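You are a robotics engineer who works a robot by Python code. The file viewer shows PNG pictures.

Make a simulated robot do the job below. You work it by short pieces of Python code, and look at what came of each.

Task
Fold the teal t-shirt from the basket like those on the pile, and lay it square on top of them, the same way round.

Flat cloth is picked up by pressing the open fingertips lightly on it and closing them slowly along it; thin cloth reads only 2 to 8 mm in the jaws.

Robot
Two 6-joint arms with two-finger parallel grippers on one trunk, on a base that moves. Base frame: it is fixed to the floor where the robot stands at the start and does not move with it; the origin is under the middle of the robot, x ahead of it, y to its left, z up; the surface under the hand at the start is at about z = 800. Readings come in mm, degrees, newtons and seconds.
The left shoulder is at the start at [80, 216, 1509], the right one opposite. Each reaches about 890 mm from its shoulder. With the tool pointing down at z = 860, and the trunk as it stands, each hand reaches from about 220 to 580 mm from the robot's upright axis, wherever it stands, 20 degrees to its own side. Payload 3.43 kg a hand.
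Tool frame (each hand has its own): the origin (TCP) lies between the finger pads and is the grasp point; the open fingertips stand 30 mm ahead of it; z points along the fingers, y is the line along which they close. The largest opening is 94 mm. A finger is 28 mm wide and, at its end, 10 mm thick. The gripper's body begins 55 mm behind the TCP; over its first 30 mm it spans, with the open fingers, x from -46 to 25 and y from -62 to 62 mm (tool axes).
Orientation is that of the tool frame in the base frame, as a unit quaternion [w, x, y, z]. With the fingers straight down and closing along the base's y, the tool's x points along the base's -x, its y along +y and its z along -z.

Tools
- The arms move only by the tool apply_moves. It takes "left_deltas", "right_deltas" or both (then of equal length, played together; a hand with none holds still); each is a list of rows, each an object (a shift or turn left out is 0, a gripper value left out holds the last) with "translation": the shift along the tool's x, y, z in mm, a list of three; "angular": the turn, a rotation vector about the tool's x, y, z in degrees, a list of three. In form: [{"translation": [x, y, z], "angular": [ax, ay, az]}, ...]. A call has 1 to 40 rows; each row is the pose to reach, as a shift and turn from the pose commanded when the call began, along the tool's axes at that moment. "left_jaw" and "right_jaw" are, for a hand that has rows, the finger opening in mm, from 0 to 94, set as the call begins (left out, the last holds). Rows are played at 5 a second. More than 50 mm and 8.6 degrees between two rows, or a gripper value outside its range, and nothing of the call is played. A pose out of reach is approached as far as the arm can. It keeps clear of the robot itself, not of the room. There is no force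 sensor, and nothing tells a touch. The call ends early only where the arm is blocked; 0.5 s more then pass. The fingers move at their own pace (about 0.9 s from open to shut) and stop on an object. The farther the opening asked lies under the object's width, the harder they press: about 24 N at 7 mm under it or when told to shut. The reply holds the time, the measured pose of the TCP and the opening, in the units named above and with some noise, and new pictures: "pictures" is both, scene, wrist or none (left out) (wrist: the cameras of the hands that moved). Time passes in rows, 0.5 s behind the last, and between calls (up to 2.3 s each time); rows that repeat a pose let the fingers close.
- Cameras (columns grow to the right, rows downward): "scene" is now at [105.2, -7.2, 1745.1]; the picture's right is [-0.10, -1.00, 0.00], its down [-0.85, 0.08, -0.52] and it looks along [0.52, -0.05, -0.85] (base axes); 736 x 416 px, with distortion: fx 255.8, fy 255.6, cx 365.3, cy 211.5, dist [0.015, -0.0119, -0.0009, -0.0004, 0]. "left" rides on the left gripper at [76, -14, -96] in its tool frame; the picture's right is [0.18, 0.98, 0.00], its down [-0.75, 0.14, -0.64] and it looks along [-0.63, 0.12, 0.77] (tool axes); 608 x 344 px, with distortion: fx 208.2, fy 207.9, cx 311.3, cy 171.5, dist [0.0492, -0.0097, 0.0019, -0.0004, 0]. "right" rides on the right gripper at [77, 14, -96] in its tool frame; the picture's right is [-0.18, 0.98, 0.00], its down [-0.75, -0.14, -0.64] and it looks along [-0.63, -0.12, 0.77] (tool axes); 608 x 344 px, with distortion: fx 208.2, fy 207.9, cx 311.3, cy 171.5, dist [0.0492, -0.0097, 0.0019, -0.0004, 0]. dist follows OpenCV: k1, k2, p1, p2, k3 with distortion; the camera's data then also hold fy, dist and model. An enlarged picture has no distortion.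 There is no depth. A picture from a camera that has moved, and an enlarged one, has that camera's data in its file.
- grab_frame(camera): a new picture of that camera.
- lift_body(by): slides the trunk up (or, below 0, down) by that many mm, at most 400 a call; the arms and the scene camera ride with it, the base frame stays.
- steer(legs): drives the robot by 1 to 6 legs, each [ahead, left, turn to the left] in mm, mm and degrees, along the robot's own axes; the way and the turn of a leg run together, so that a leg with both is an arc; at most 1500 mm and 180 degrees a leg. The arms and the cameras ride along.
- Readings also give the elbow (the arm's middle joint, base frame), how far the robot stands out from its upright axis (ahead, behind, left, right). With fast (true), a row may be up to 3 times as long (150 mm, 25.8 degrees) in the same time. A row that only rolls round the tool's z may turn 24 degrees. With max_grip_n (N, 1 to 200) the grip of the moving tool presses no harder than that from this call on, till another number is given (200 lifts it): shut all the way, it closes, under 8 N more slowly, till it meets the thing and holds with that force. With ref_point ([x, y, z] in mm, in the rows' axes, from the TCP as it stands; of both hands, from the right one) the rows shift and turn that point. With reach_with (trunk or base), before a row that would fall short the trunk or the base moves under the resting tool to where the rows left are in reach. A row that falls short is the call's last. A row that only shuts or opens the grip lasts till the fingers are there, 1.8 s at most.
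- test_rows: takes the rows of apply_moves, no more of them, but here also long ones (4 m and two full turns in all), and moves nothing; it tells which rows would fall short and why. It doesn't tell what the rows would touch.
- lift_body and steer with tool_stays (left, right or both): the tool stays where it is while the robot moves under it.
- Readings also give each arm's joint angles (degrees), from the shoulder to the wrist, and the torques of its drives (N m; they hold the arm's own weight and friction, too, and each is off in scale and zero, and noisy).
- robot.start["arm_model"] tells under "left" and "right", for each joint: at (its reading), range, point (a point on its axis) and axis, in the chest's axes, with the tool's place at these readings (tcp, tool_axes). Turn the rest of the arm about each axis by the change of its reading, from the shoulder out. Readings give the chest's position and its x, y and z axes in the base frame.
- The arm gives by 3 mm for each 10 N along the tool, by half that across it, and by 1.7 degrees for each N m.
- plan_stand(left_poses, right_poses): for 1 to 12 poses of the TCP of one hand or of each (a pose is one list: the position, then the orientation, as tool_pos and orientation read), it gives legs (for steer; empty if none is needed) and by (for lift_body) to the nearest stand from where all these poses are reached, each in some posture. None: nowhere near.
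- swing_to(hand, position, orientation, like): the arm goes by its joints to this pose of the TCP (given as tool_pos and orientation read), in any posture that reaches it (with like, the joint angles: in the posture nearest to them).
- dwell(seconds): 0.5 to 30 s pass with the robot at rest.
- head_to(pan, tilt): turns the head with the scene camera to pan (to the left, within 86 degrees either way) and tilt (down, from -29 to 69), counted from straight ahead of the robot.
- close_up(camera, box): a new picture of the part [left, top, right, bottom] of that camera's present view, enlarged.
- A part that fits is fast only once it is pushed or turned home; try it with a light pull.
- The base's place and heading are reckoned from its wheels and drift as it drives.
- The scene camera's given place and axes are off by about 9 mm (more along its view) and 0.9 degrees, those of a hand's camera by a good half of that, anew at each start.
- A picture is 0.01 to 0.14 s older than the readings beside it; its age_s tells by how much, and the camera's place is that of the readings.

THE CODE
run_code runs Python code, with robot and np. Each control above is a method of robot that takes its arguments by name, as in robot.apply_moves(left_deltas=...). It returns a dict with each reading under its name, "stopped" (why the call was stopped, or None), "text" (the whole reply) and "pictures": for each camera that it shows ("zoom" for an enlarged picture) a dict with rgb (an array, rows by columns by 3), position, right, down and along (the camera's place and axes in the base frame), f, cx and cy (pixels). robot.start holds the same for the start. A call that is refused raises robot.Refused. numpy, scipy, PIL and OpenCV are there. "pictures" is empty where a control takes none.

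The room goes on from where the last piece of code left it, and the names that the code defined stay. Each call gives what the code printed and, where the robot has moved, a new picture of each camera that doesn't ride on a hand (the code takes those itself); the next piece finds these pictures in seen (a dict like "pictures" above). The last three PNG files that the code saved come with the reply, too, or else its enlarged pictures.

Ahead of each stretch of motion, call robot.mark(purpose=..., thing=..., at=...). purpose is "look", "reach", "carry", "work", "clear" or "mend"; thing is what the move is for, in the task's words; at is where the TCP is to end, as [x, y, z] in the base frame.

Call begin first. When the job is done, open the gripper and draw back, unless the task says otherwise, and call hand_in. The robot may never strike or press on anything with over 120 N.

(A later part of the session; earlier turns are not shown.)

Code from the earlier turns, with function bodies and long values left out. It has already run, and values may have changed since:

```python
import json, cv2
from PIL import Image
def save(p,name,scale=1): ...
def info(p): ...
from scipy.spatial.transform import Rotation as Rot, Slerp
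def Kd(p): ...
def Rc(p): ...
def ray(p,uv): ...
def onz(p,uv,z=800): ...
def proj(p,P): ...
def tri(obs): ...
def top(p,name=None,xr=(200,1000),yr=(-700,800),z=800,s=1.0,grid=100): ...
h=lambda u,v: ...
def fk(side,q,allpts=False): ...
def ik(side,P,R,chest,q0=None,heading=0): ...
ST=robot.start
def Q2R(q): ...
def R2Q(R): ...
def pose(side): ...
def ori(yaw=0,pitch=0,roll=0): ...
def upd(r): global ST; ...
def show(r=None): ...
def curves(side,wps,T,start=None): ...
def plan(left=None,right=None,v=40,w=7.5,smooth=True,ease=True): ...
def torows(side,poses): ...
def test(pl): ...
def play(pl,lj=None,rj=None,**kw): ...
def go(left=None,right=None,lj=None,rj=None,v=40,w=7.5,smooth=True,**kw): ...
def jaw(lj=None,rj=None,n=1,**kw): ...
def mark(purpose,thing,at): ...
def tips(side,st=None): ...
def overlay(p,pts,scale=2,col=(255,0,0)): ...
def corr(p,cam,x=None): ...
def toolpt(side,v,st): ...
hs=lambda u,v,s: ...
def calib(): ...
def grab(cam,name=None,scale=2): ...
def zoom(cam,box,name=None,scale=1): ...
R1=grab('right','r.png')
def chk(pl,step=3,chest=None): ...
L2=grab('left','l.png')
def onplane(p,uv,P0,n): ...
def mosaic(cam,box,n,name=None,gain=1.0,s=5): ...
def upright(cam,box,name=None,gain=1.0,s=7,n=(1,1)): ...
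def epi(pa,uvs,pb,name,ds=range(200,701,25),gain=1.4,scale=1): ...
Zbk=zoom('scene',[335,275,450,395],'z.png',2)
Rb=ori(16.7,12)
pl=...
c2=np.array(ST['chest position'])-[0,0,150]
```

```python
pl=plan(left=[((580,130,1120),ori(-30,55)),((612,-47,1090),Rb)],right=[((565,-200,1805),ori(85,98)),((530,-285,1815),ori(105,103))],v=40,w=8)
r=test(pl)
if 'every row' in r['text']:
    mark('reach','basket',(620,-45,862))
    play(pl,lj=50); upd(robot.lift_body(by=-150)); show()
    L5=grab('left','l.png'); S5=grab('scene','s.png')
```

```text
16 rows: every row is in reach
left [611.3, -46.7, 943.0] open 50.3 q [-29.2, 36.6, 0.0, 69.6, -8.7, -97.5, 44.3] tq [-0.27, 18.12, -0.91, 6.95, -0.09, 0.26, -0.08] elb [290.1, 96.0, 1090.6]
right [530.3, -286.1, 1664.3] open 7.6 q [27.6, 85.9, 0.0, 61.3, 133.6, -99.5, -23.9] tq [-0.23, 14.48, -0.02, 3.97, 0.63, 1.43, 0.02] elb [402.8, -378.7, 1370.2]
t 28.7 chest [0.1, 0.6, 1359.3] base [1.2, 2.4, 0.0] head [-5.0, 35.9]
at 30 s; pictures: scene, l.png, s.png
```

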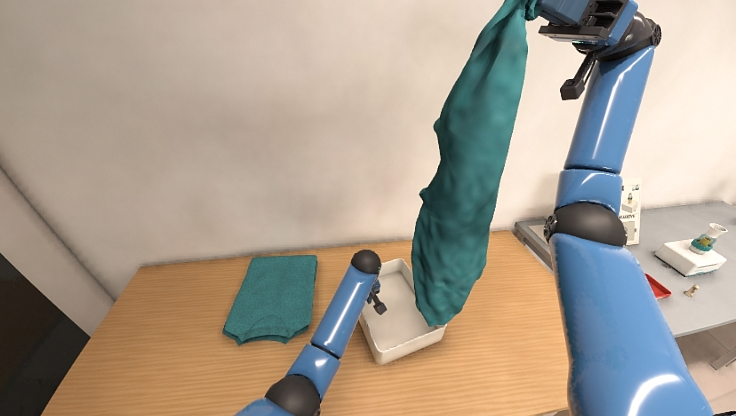

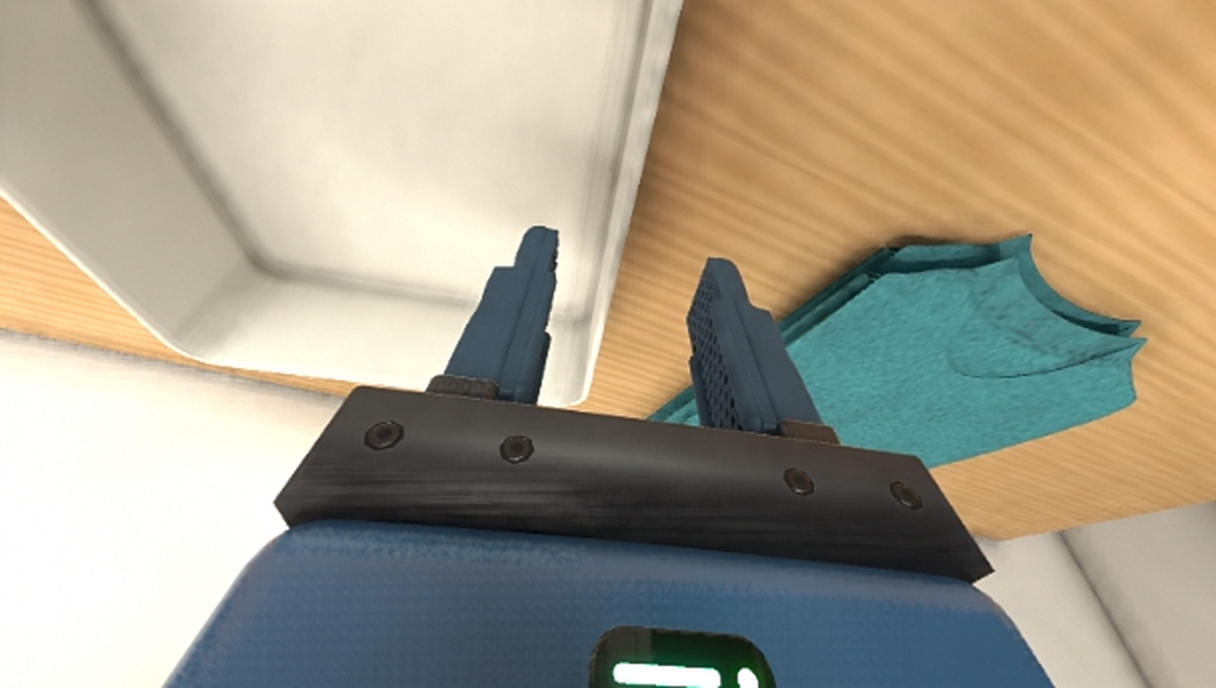

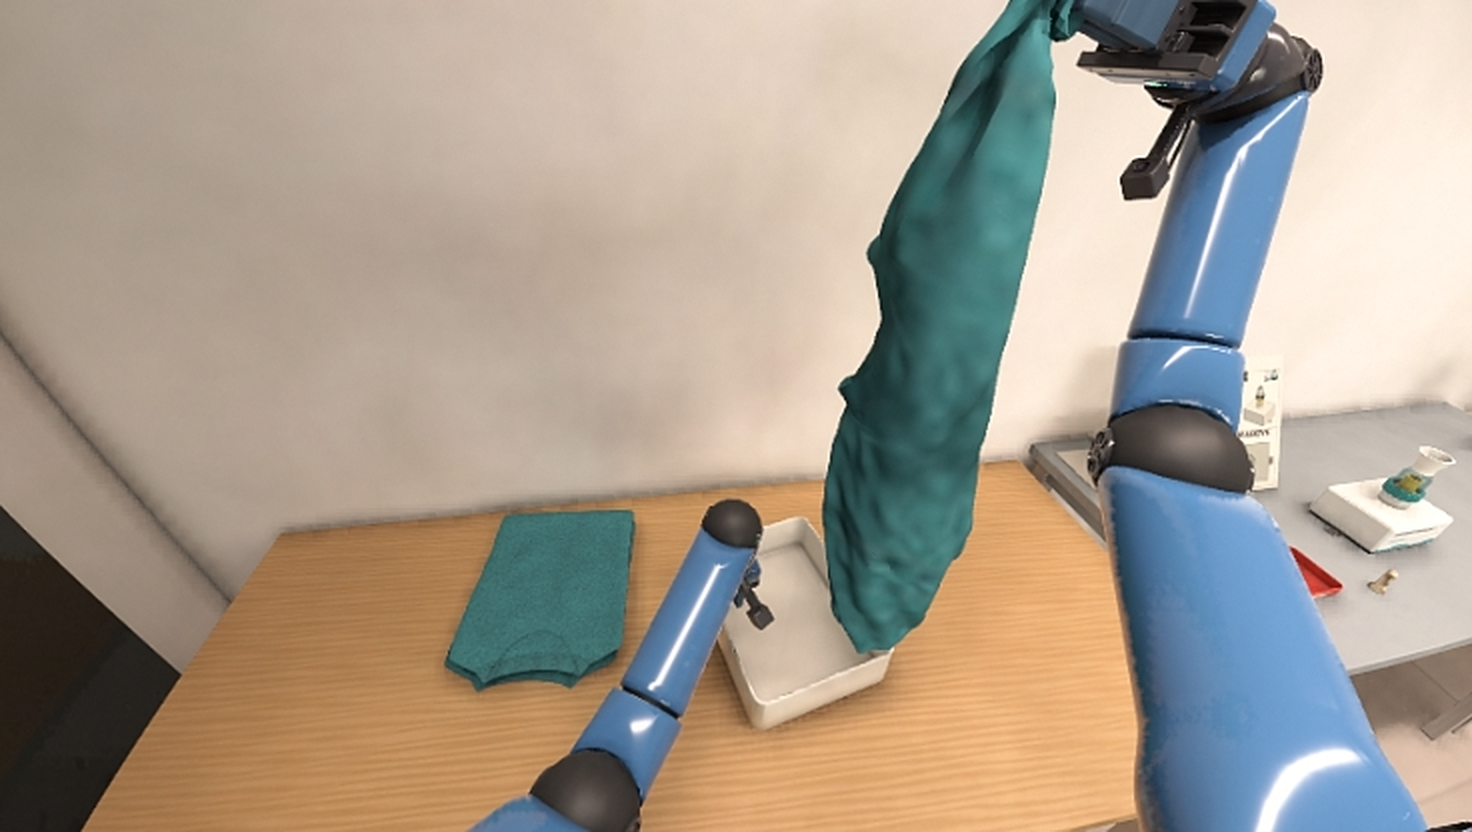

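```python
M4=mosaic('scene',[400,0,550,330],(1,4),'m.png',1.3,s=4.5)
print(onz(L5,[h(681,0),h(640,165),h(590,390)],882).round())
```

```text
[[550. -66. 882.]
 [594. -54. 882.]
 [740.  -9. 882.]]
at 30 s; pictures: m.png
```

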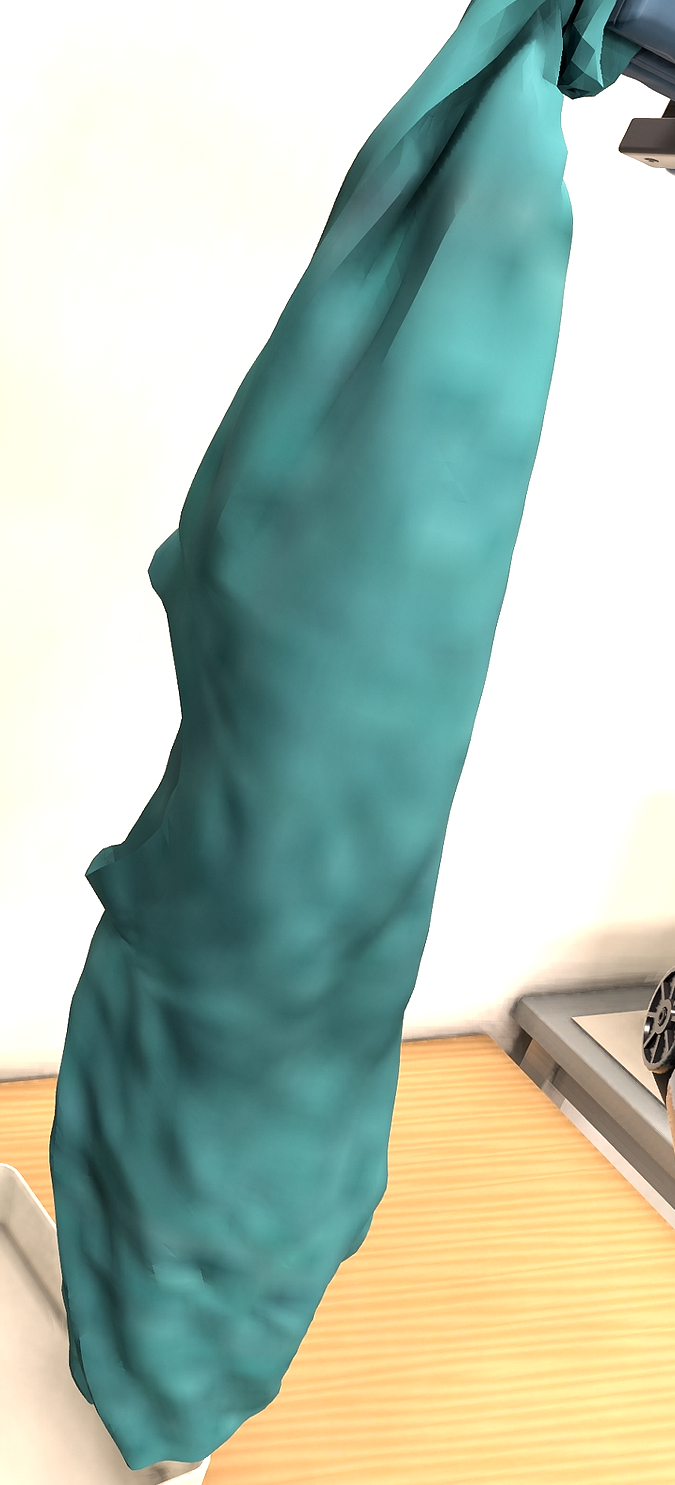

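```python
go(left=[((620,-46,864),Rb)],v=30)
jaw(lj=0); show(); BG=pose('left'); BGbase=list(ST['robot x, y, heading'])
mark('carry','basket',(420,700,865))
go(left=[((615,-40,945),Rb)],v=25); show()
L6=grab('left','l.png')
```

```text
left [617.3, -46.7, 863.7] open 8.5 q [-28.8, 37.8, 0.0, 53.3, -8.5, -82.9, 45.9] tq [-0.31, 18.39, -0.94, 7.41, -0.08, 0.11, -0.09] elb [301.9, 95.3, 1095.7]
right [530.1, -286.6, 1663.8] open 7.6 q [27.6, 85.8, 0.0, 61.5, 133.6, -99.5, -23.9] tq [-0.43, 14.37, -0.14, 3.77, 0.59, 1.37, 0.0] elb [402.8, -378.7, 1370.2]
t 32.0 chest [0.3, 0.5, 1359.3] base [1.2, 2.4, 0.0] head [-5.0, 35.9]
left [617.6, -39.2, 943.0] open 8.5 q [-28.4, 37.1, 0.0, 68.9, -9.0, -97.7, 43.1] tq [-0.42, 20.74, -0.85, 8.84, 0.16, 0.6, -0.05] elb [299.8, 96.1, 1095.9]
right [531.5, -286.5, 1663.1] open 7.6 q [27.6, 85.8, 0.0, 61.6, 133.6, -99.4, -23.9] tq [-0.2, 14.24, 0.01, 3.42, 0.62, 1.39, -0.01] elb [401.7, -382.4, 1369.0]
t 33.7 chest [1.5, -1.8, 1357.9] base [1.2, 2.4, 0.0] head [-5.0, 35.9]
at 34 s; pictures: scene, l.png
```

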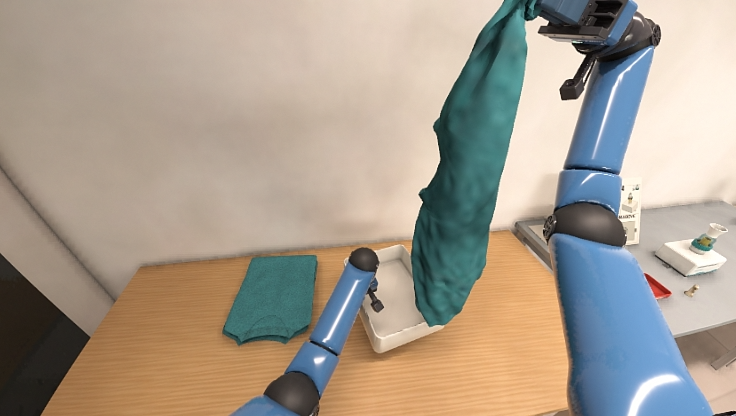

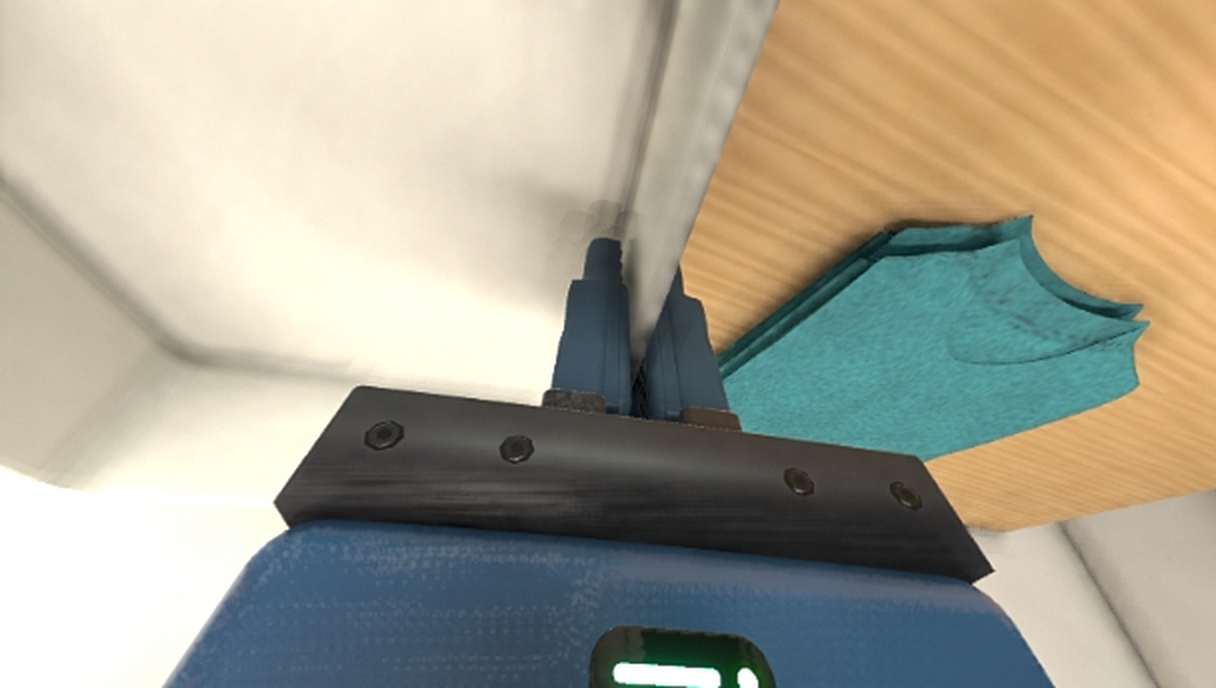

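```python
def rim(c,ang,z,a=152,b=117):
    R=Rot.from_euler('z',ang,degrees=True).as_matrix()
    t=np.linspace(-1,1,9)
    P=np.vstack([np.c_[t*a,np.full(9,s*b)] for s in(-1,1)]+[np.c_[np.full(9,s*a),t*b] for s in(-1,1)])
    return np.c_[P,np.zeros(len(P))]@R.T+[c[0],c[1],z]
z=zoom('scene',[335,235,460,365])
Image.fromarray(overlay(z,np.vstack([rim((652,-151),16.7,961),rim((652,-151),16.7,879)[27:]*0+rim((652,-151),16.7,879)[18:27]]),2)).save('z.png')
pl=plan(left=[((540,330,955),Rb),((425,690,925),Rb),((420,700,866),Rb)],v=[40,40,22]); chk(pl,4); test(pl)
```

```text
left 0 [614. -19. 945.] [-26.7  34.9   0.   73.1  -8.8 -99.4  41.1] 0.0 [ 294.  107. 1082.]
left 4 [585. 135. 953.] [ -11.2   22.7    0.    95.    -6.1 -107.1   25.5] 0.0 [ 252.  180. 1038.]
left 8 [550. 290. 955.] [   8.4   17.1    0.   104.1   -1.9 -109.3    7.5] 0.0 [ 222.  235. 1023.]
left 12 [508. 442. 953.] [  29.2   18.3    0.   101.8    2.7 -108.4  -11.3] 0.0 [ 211.  287. 1026.]
left 16 [460. 592. 944.] [  47.3   26.1    0.    87.9    6.2 -103.6  -28.6] 0.0 [ 212.  356. 1049.]
left 20 [421. 698. 898.] [ 57.6  35.2   0.   64.2   7.8 -90.3 -40.2] 0.0 [ 209.  416. 1083.]
left 22 [420. 700. 866.] [ 57.8  35.5   0.   57.9   7.9 -84.4 -41.3] 0.0 [ 209.  418. 1085.]
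23 rows: every row is in reach
at 34 s; pictures: scene, z.png
```

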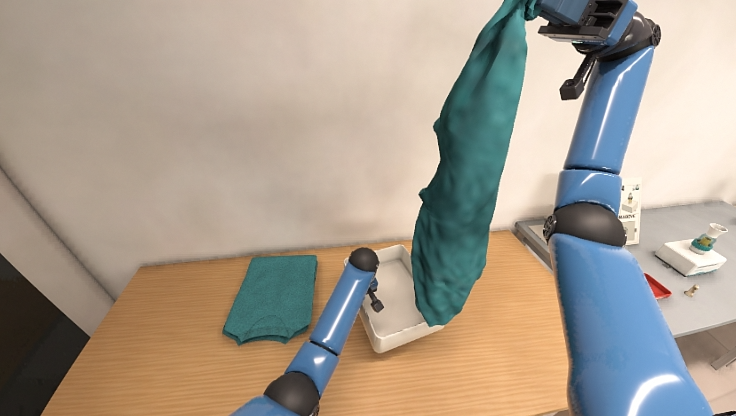

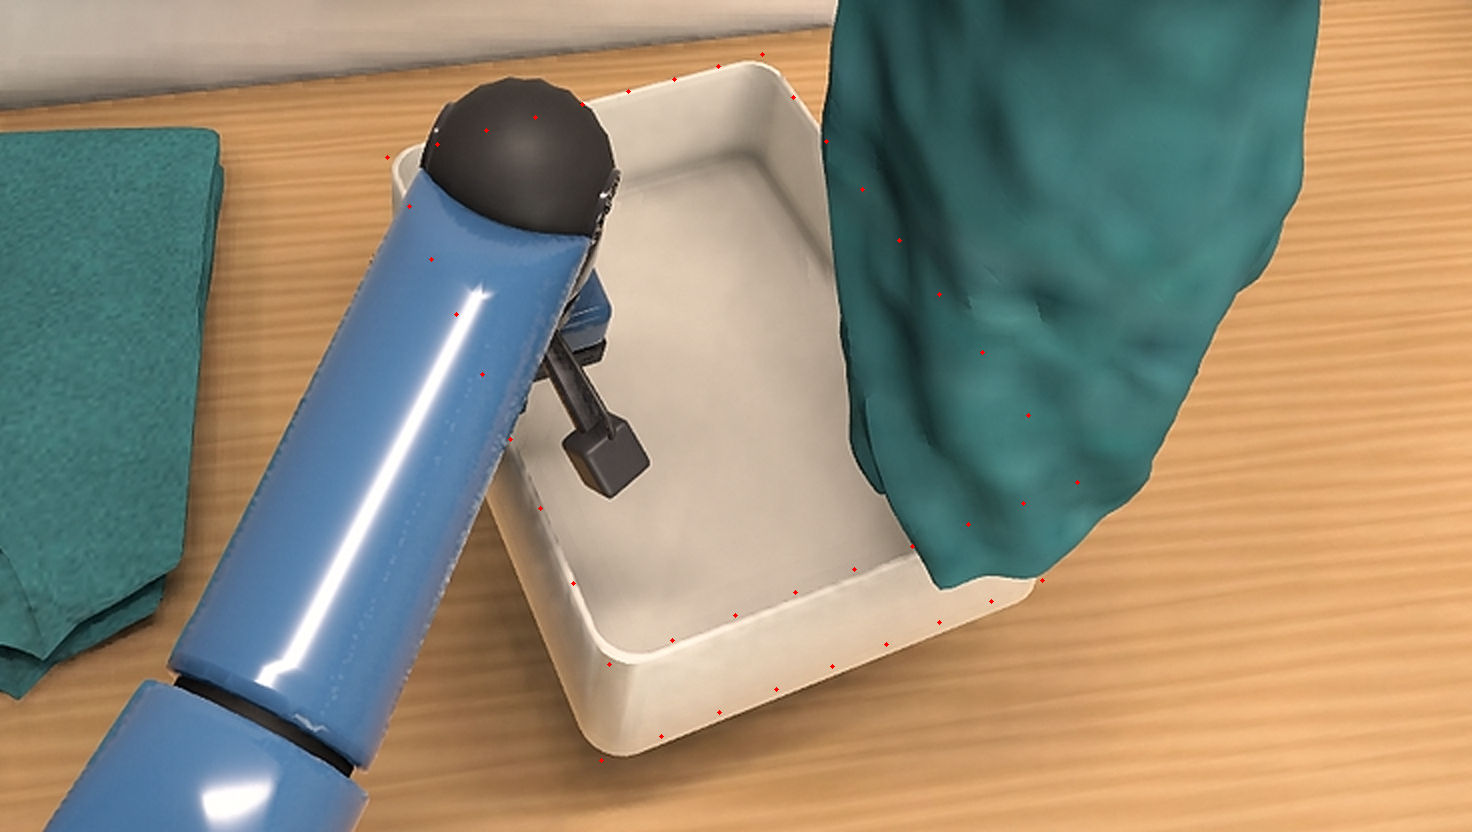

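```python
play(pl); show(); BP=pose('left')
mark('clear','basket',(420,690,960))
jaw(lj=45)
pl=plan(left=[((415,695,960),Rb),((500,400,1080),ori(-35,45)),((590,90,1150),ori(-88,82))],v=45,w=8); chk(pl,4); test(pl)
L7=grab('left','l.png')
```

```text
left [418.6, 700.1, 861.4] open 0.0 q [57.9, 35.2, 0.0, 57.3, 8.2, -83.6, -41.5] tq [-0.57, 18.45, -0.89, 7.07, 0.14, 0.23, -0.1] elb [205.6, 416.6, 1083.4]
right [529.7, -284.9, 1663.2] open 7.6 q [27.6, 85.8, 0.0, 61.6, 133.6, -99.4, -23.9] tq [-0.31, 14.58, 0.15, 3.5, 0.6, 1.38, 0.01] elb [401.7, -382.4, 1369.0]
t 38.8 chest [0.2, -0.7, 1358.7] base [1.2, 2.4, 0.0] head [-5.0, 35.9]
left 0 [417. 700. 884.] [ 57.9  35.    0.   61.8   8.  -87.8 -40.9] 0.0 [ 206.  417. 1083.]
left 4 [ 427.  649. 1007.] [  58.4   32.4    0.    87.3   20.4 -108.9  -47.3] 0.0 [ 198.  407. 1073.]
left 8 [ 473.  491. 1057.] [  49.3   22.4    0.   109.4   39.4 -114.7  -47.5] 0.0 [ 192.  345. 1038.]
left 12 [ 519.  334. 1099.] [  36.1   19.3    0.   114.6   58.1 -111.4  -46.6] 0.0 [ 205.  306. 1029.]
left 16 [ 563.  184. 1134.] [  19.9   23.4    0.   103.3   76.4 -103.7  -51.6] 0.0 [ 247.  275. 1041.]
left 19 [ 590.   90. 1150.] [  8.8  29.6   0.   88.4  86.1 -99.7 -62.8] 0.0 [ 289.  247. 1062.]
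20 rows: every row is in reach
at 40 s; pictures: scene, l.png
```

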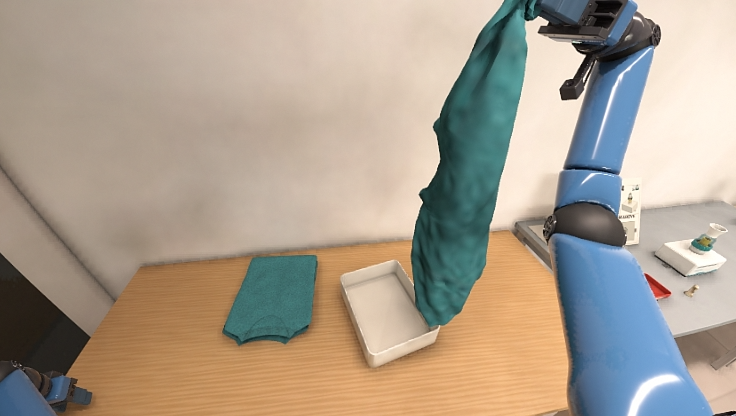

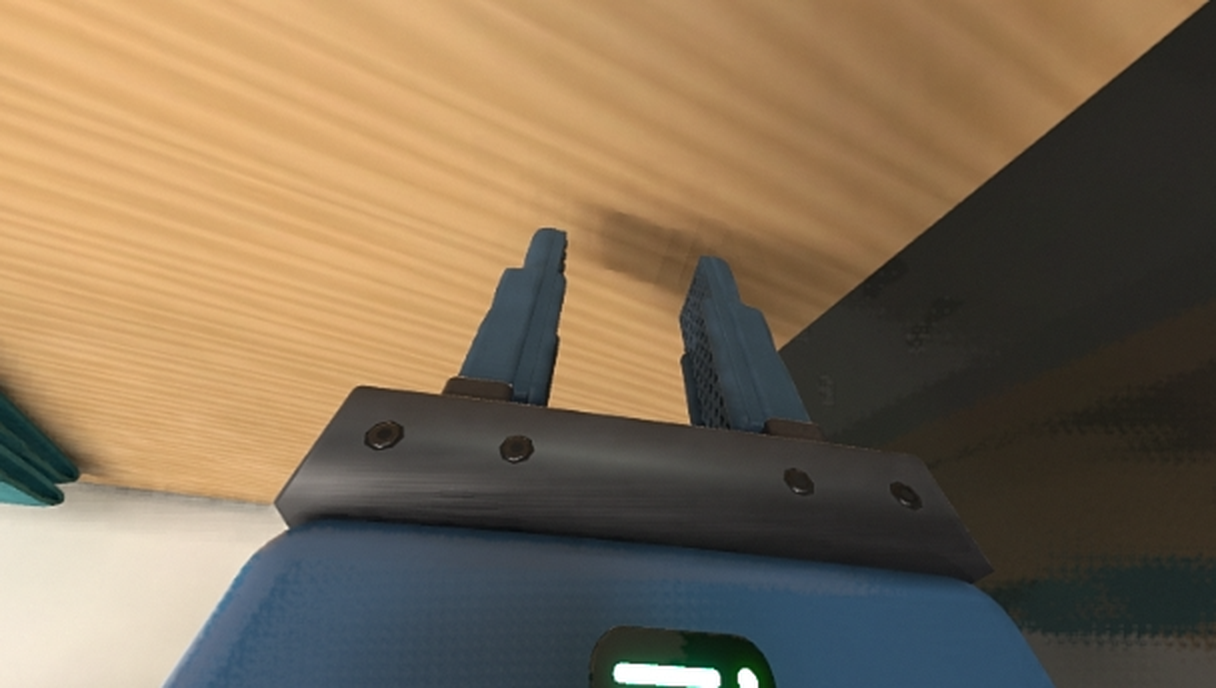

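```python
z=zoom('scene',[325,250,455,375],'z.png',2)
top(z,'t1.png',xr=(400,880),yr=(-360,100),z=882,s=2,grid=50)
```

```text
at 40 s; pictures: z.png, t1.png
```

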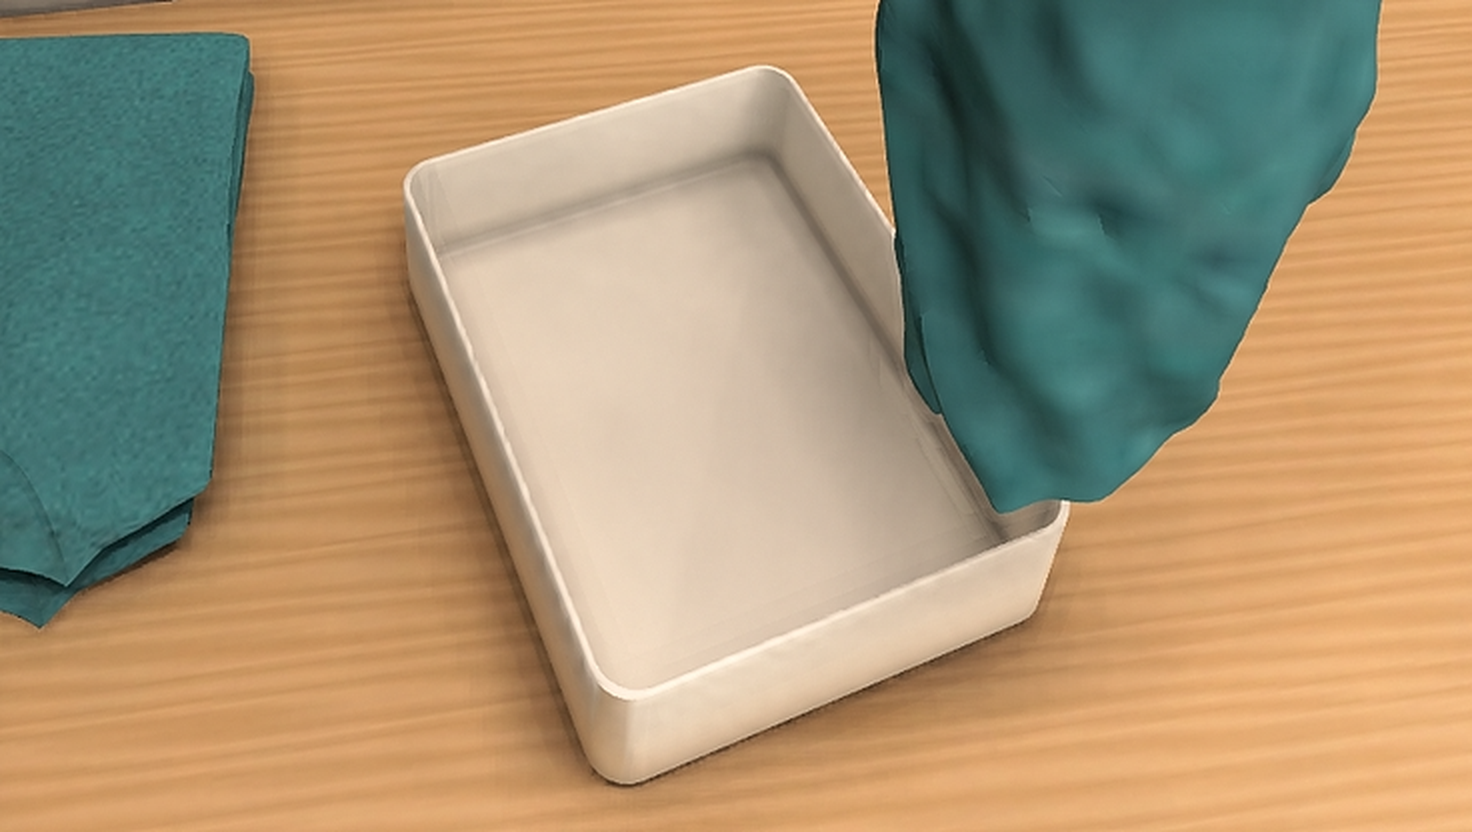

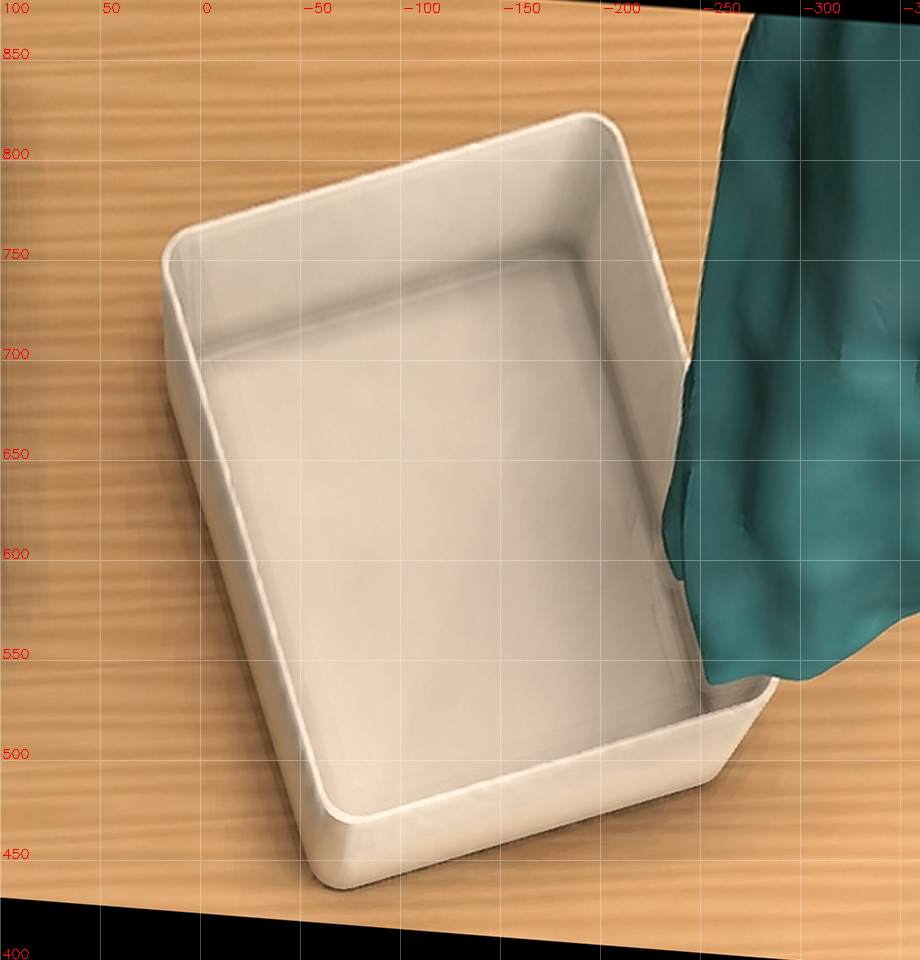

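```python
def bhand(c,th,z=864,p=10):
    t=np.radians(th); return (np.array([c[0]-116*np.sin(t),c[1]+116*np.cos(t),z]),ori(th,p))
BW=[((647,-135),16.7),((565,-110),33),((470,-60),66),((418,45),91),((412,140),94)]
pile=np.array([(545,190),(590,125),(925,112),(930,392),(595,398),(553,332)],np.float32)
c2=np.array(ST['chest position']); q=ST['left_joint angles']
for (a,ta),(b,tb) in zip(BW[:-1],BW[1:]):
    for f in(0,.33,.66,1):
        c=np.array(a)*(1-f)+np.array(b)*f; th=ta*(1-f)+tb*f
        d=min(-cv2.pointPolygonTest(pile,(float(p[0]),float(p[1])),True) for p in rim(c,th,0))
        P,R=bhand(c,th); q,e,el=ik('left',P,R,c2,q); print(c.round(),round(th),'pile gap',round(d),P.round(),q,e,el)
P,R=bhand(*BW[0])
pl=plan(left=[((470,520,935),ori(16.7,10)),(P+[-12,10,80],R)],v=45); test(pl)
robot.test_rows(left_deltas=torows('left',[(P+[0,0,80],R)]+[bhand(*b) for b in BW]))['text']
```

```text
[ 647 -135] 17 pile gap 98 [614. -24. 864.] [-26.5  35.2   0.   58.2  -6.8 -86.1  43.2] 0.0 [ 294.  108. 1084.]
[ 620. -127.] 22 pile gap 81 [576. -19. 864.] [-28.1  28.5   0.   69.4  -7.7 -91.6  49.5] 0.0 [ 261.  118. 1058.]
[ 593. -118.] 27 pile gap 66 [539. -16. 864.] [-30.   22.9   0.   78.4  -8.5 -95.9  56.2] 0.0 [ 232.  127. 1040.]
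[ 565 -110] 33 pile gap 53 [502. -13. 864.] [-32.2  17.8   0.   86.1  -9.2 -99.6  63.3] 0.0 [ 204.  137. 1025.]
[ 565 -110] 33 pile gap 53 [502. -13. 864.] [-32.2  17.8   0.   86.1  -9.2 -99.6  63.3] 0.0 [ 204.  137. 1025.]
[534. -93.] 44 pile gap 40 [453. -10. 864.] [ -35.7   12.2    0.    94.1  -10.1 -104.2   76.9] 0.0 [ 172.  149. 1012.]
[502. -77.] 55 pile gap 65 [408. -10. 864.] [ -39.6    7.6    0.   100.1  -10.5 -108.2   91.1] 0.0 [ 145.  161. 1005.]
[470 -60] 66 pile gap 66 [364. -13. 864.] [ -44.     3.9    0.   104.6  -10.1 -111.7  106.5] 0.0 [ 125.  172. 1000.]
[470 -60] 66 pile gap 66 [364. -13. 864.] [ -44.     3.9    0.   104.6  -10.1 -111.7  106.5] 0.0 [ 125.  172. 1000.]
[453. -25.] 74 pile gap 30 [341.   6. 864.] [-4.400e+01  1.000e-01  0.000e+00  1.091e+02 -9.600e+00 -1.136e+02
  1.147e+02] 0.0 [107. 189. 996.]
[436.   9.] 82 pile gap 4 [321.  24. 864.] [ -43.7   -3.6    0.   113.    -8.9 -115.   122.8] 0.5 [ 90. 205. 995.]
[418  45] 91 pile gap 13 [302.  43. 864.] [ -43.    -7.6    0.   116.7   -8.  -115.   130.9] 3.9 [ 72. 222. 995.]
[418  45] 91 pile gap 13 [302.  43. 864.] [ -43.    -7.6    0.   116.7   -8.  -115.   130.9] 3.9 [ 72. 222. 995.]
[416.  76.] 92 pile gap 16 [300.  72. 864.] [ -38.8  -10.5    0.   119.7   -8.4 -115.   127.6] 2.0 [ 57. 234. 996.]
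[414. 108.] 93 pile gap 18 [298. 102. 864.] [ -34.   -13.2    0.   122.2   -8.8 -114.8  123.8] 0.0 [ 41. 241. 998.]
[412 140] 94 pile gap 19 [296. 132. 864.] [ -28.4  -16.     0.   124.4   -9.2 -113.6  119.1] 0.0 [  24.  245. 1000.]
18 rows: every row is in reach
at 40 s; pictures: scene
```

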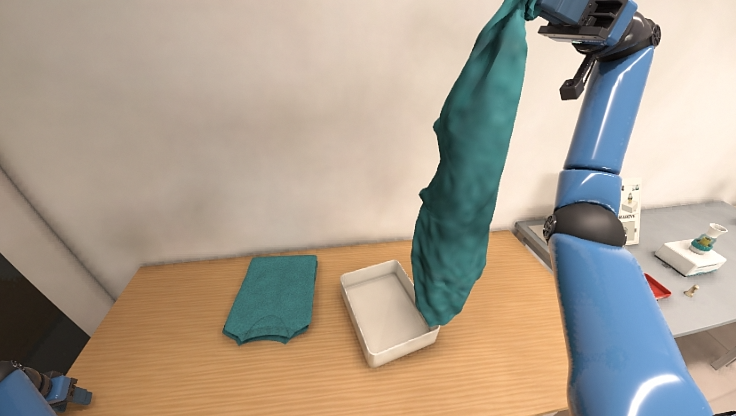

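```python
def bhand(c,th,z=866,p=18,a=-85):
    t=np.radians(th); return (np.array([c[0]+a*np.cos(t)-116*np.sin(t),c[1]+a*np.sin(t)+116*np.cos(t),z]),ori(th,p))
B0=bhand((647,-135),16.7); B1=bhand((442,-32),5)
for P,R in (B0,B1): print(P.round(),ik('left',P,R,c2))
pl=plan(left=[((450,520,935),ori(16.7,14)),(B0[0]+[-20,40,88],B0[1]),(B0[0]+[-14,-3,55],B0[1])],v=45); r=test(pl)
print(robot.test_rows(left_deltas=torows('left',[(B0[0]+[0,0,80],B0[1]),B0,B1]))['text'])
if 'every row' in r['text']:
    mark('mend','basket',B0[0]); play(pl,lj=50); show(); L7=grab('left','l.png')
```

```text
[532. -48. 866.] (array([-35.7,  20.9,   0. ,  80.7, -14.2, -90.4,  50.9]), 0.0, array([ 213.,  119., 1033.]))
[347.  76. 866.] (array([-35.2, -15.9,   0. , 123.5, -11.5, -93.6,  38.1]), 0.0, array([  28.,  252., 1000.]))
19 rows: every row is in reach
every row is in reach
left [521.3, -52.3, 923.8] open 49.8 q [-37.0, 21.4, 0.0, 90.6, -14.7, -100.7, 49.5] tq [-0.5, 14.14, -0.83, 7.08, -0.3, 0.28, -0.06] elb [214.4, 118.0, 1033.5]
right [530.0, -285.2, 1663.1] open 7.6 q [27.6, 85.8, 0.0, 61.6, 133.6, -99.4, -23.9] tq [-0.41, 14.55, 0.18, 3.72, 0.64, 1.33, -0.02] elb [401.7, -382.4, 1369.0]
t 44.2 chest [0.4, -0.9, 1358.7] base [1.2, 2.4, 0.0] head [-5.0, 35.9]
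at 44 s; pictures: scene, l.png
```

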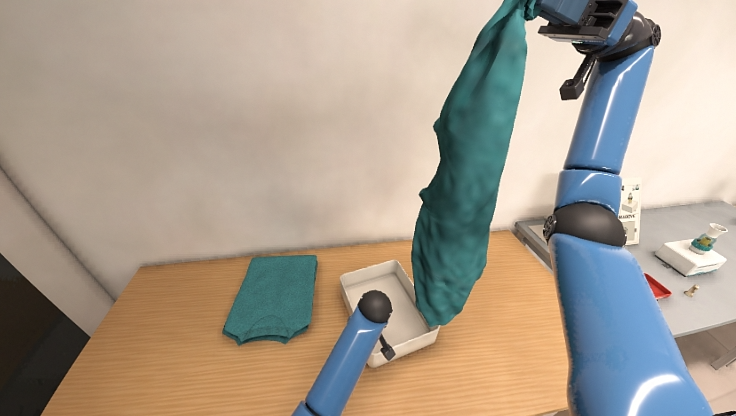

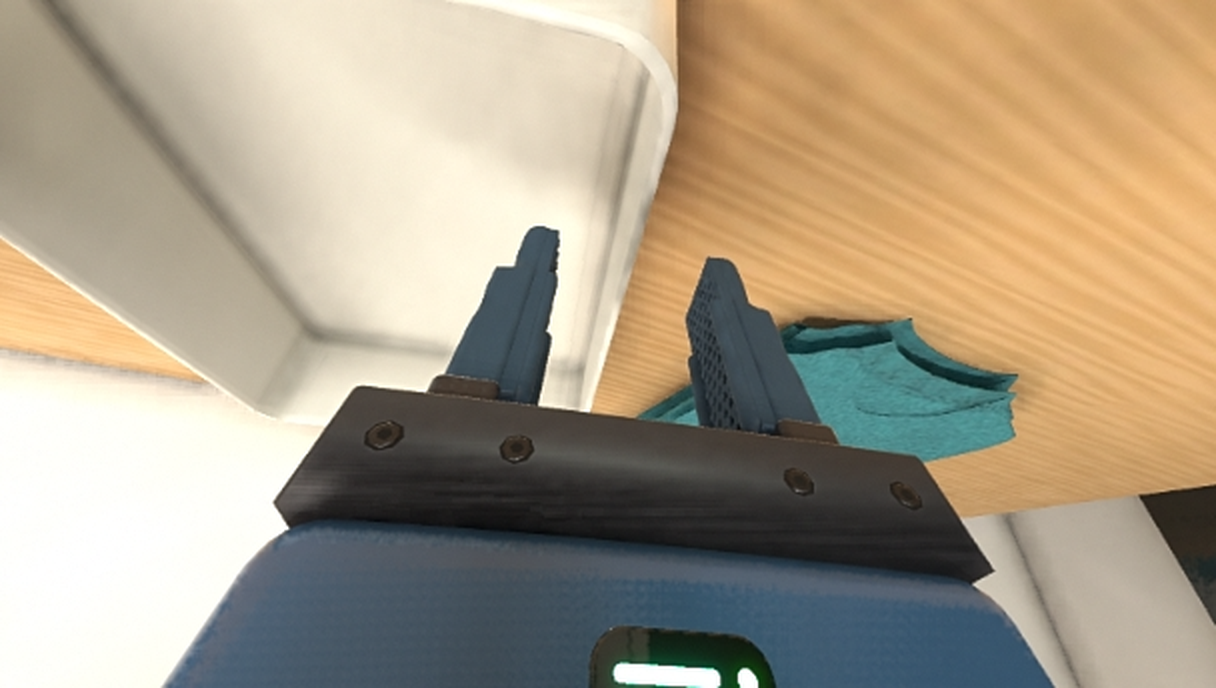

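```python
go(left=[B0],v=30); jaw(lj=0); show(); B0m=pose('left')
mark('work','basket',B1[0])
go(left=[bhand((545,-92),11),B1],v=22); show(); B1m=pose('left')
z=zoom('scene',[270,280,430,416],'z.png',2)
```

```text
left [530.6, -47.0, 867.8] open 8.3 q [-35.8, 20.5, 0.0, 81.4, -13.9, -90.6, 50.9] tq [-0.48, 15.18, -0.88, 7.03, -0.18, 0.28, -0.05] elb [209.9, 119.7, 1031.3]
right [529.8, -285.4, 1663.1] open 7.6 q [27.6, 85.8, 0.0, 61.6, 133.6, -99.4, -23.9] tq [-0.44, 14.62, -0.01, 3.72, 0.62, 1.4, -0.06] elb [401.7, -382.4, 1369.0]
t 46.3 chest [0.3, -1.1, 1358.7] base [1.2, 2.4, 0.0] head [-5.0, 35.9]
left [345.4, 75.1, 866.3] open 8.2 q [-35.7, -15.9, 0.0, 123.6, -11.4, -93.8, 38.6] tq [-0.55, 1.49, -0.85, 5.78, 0.04, 0.05, -0.11] elb [27.2, 253.6, 999.3]
right [529.7, -285.4, 1663.1] open 7.6 q [27.6, 85.8, 0.0, 61.6, 133.6, -99.4, -23.9] tq [-0.16, 14.6, -0.13, 3.75, 0.59, 1.36, 0.01] elb [401.7, -382.4, 1369.0]
t 49.2 chest [0.2, -1.1, 1358.7] base [1.2, 2.4, 0.0] head [-5.0, 35.9]
at 49 s; pictures: scene, z.png
```

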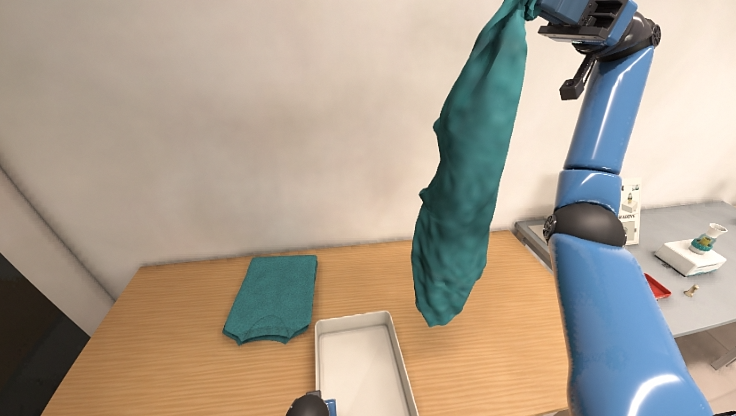

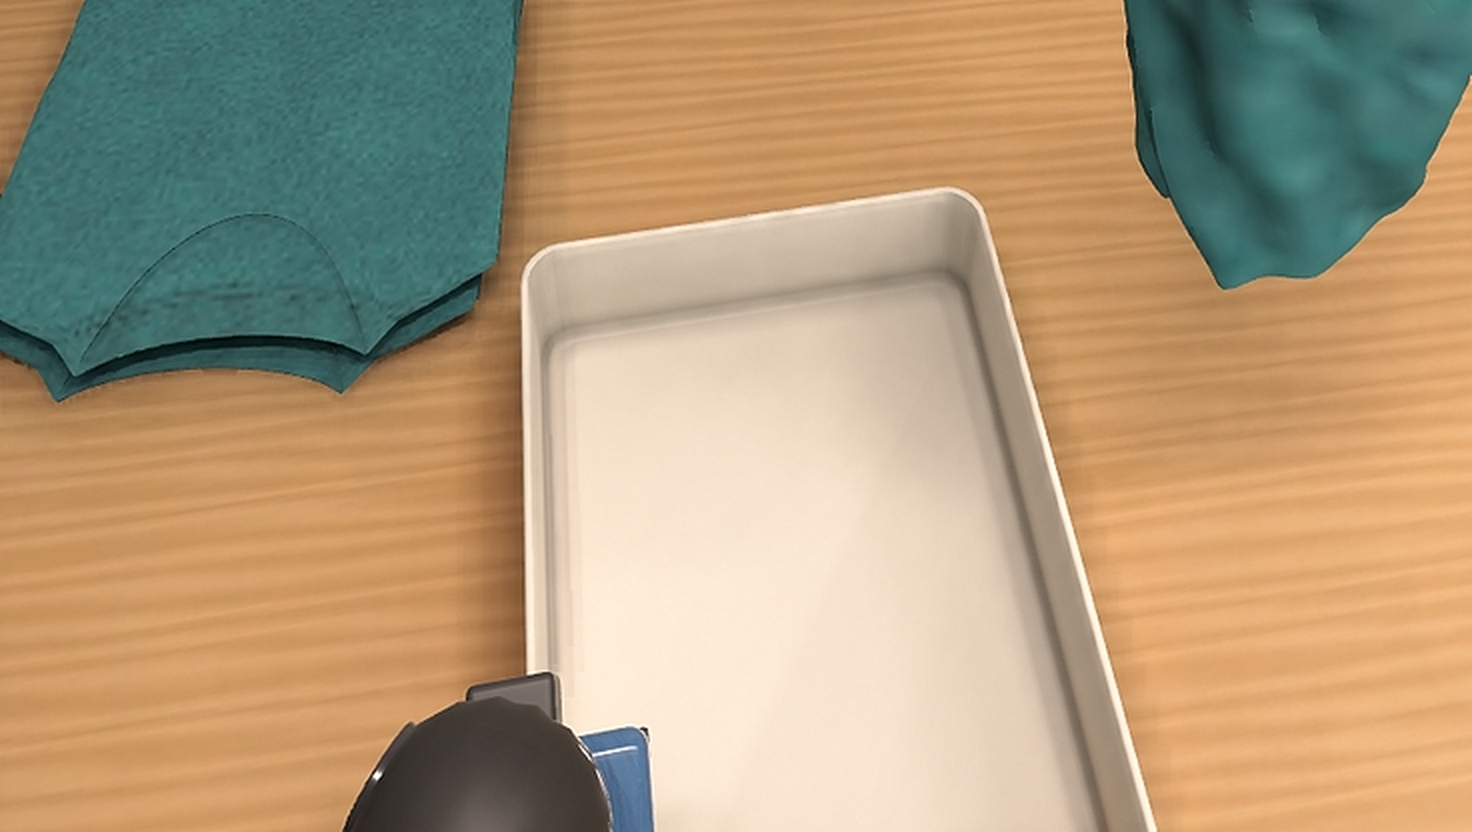

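```python
S6=grab('scene')
print(proj(S6,[(546,-171,1190),(453,-218,1053)]))
for x in(500,550,600): print(x,onplane(S6,[(433,127),(419,194),(412,250),(430,326)],(x,0,0),(1,0,0)).round().tolist())
pl=plan(left=[((340,75,940),B1[1]),((450,110,1060),ori(-40,50)),((560,70,1190),ori(-88,78))],v=45,w=8); chk(pl,4); r=test(pl)
```

```text
[[414.55037555 255.69069893]
 [435.73641171 322.65714735]]
500 [[500.0, -146.0, 1511.0], [500.0, -142.0, 1393.0], [500.0, -146.0, 1256.0], [500.0, -234.0, 955.0]]
550 [[550.0, -164.0, 1495.0], [550.0, -159.0, 1361.0], [550.0, -164.0, 1205.0], [550.0, -264.0, 865.0]]
600 [[600.0, -182.0, 1479.0], [600.0, -176.0, 1330.0], [600.0, -182.0, 1155.0], [600.0, -293.0, 775.0]]
left 0 [343.  75. 888.] [-35.8 -15.6   0.  127.3 -11.6 -97.7  37.8] 0.0 [  30.  251. 1000.]
left 4 [367.  87. 997.] [-27.  -14.8   0.  144.5  -4.7 -99.3  13.2] 0.0 [ 29. 240. 999.]
left 8 [ 445.  110. 1054.] [ -2.1  -7.1   0.  141.4  26.4 -91.7 -24.4] 0.0 [ 72. 215. 995.]
left 12 [ 506.   99. 1125.] [  8.7  11.5   0.  124.5  61.5 -98.4 -39.3] 0.0 [ 187.  231. 1011.]
left 16 [ 560.   70. 1190.] [   6.7   28.9    0.   100.5   83.6 -101.2  -51.7] 0.0 [ 286.  239. 1060.]
17 rows: every row is in reach
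at 49 s; pictures: scene
```

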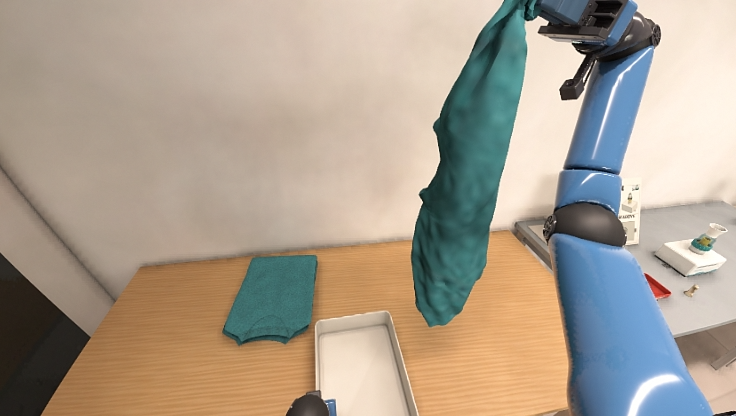

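```python
mark('clear','basket',(340,75,940)); jaw(lj=40)
pl=plan(left=[((340,75,940),B1[1]),((455,115,1065),ori(-40,50)),((565,80,1225),ori(-90,78))],v=45,w=8)
mark('reach','teal t-shirt',(550,-185,1230))
play(pl); show()
U5=upright('left',[200,0,410,215],'u.png',1.6,5,(1,2)); L8=grab('left','l.png')
M5=mosaic('scene',[385,100,520,335],(1,3),'m.png',1.3,s=5)
```

```text
left [564.4, 81.0, 1226.3] open 40.2 q [7.8, 33.8, 0.0, 99.4, 86.6, -104.0, -48.4] tq [-0.41, 16.17, -0.88, 5.93, 0.78, 0.87, -0.06] elb [308.7, 247.1, 1078.3]
right [530.0, -285.3, 1663.0] open 7.6 q [27.6, 85.8, 0.0, 61.6, 133.6, -99.4, -23.9] tq [-0.31, 14.89, 0.22, 3.65, 0.63, 1.36, -0.04] elb [402.3, -385.5, 1367.4]
t 54.1 chest [0.4, -1.0, 1358.7] base [1.2, 2.4, 0.0] head [-5.0, 35.9]
at 54 s; pictures: scene, u.png, l.png, m.png
```

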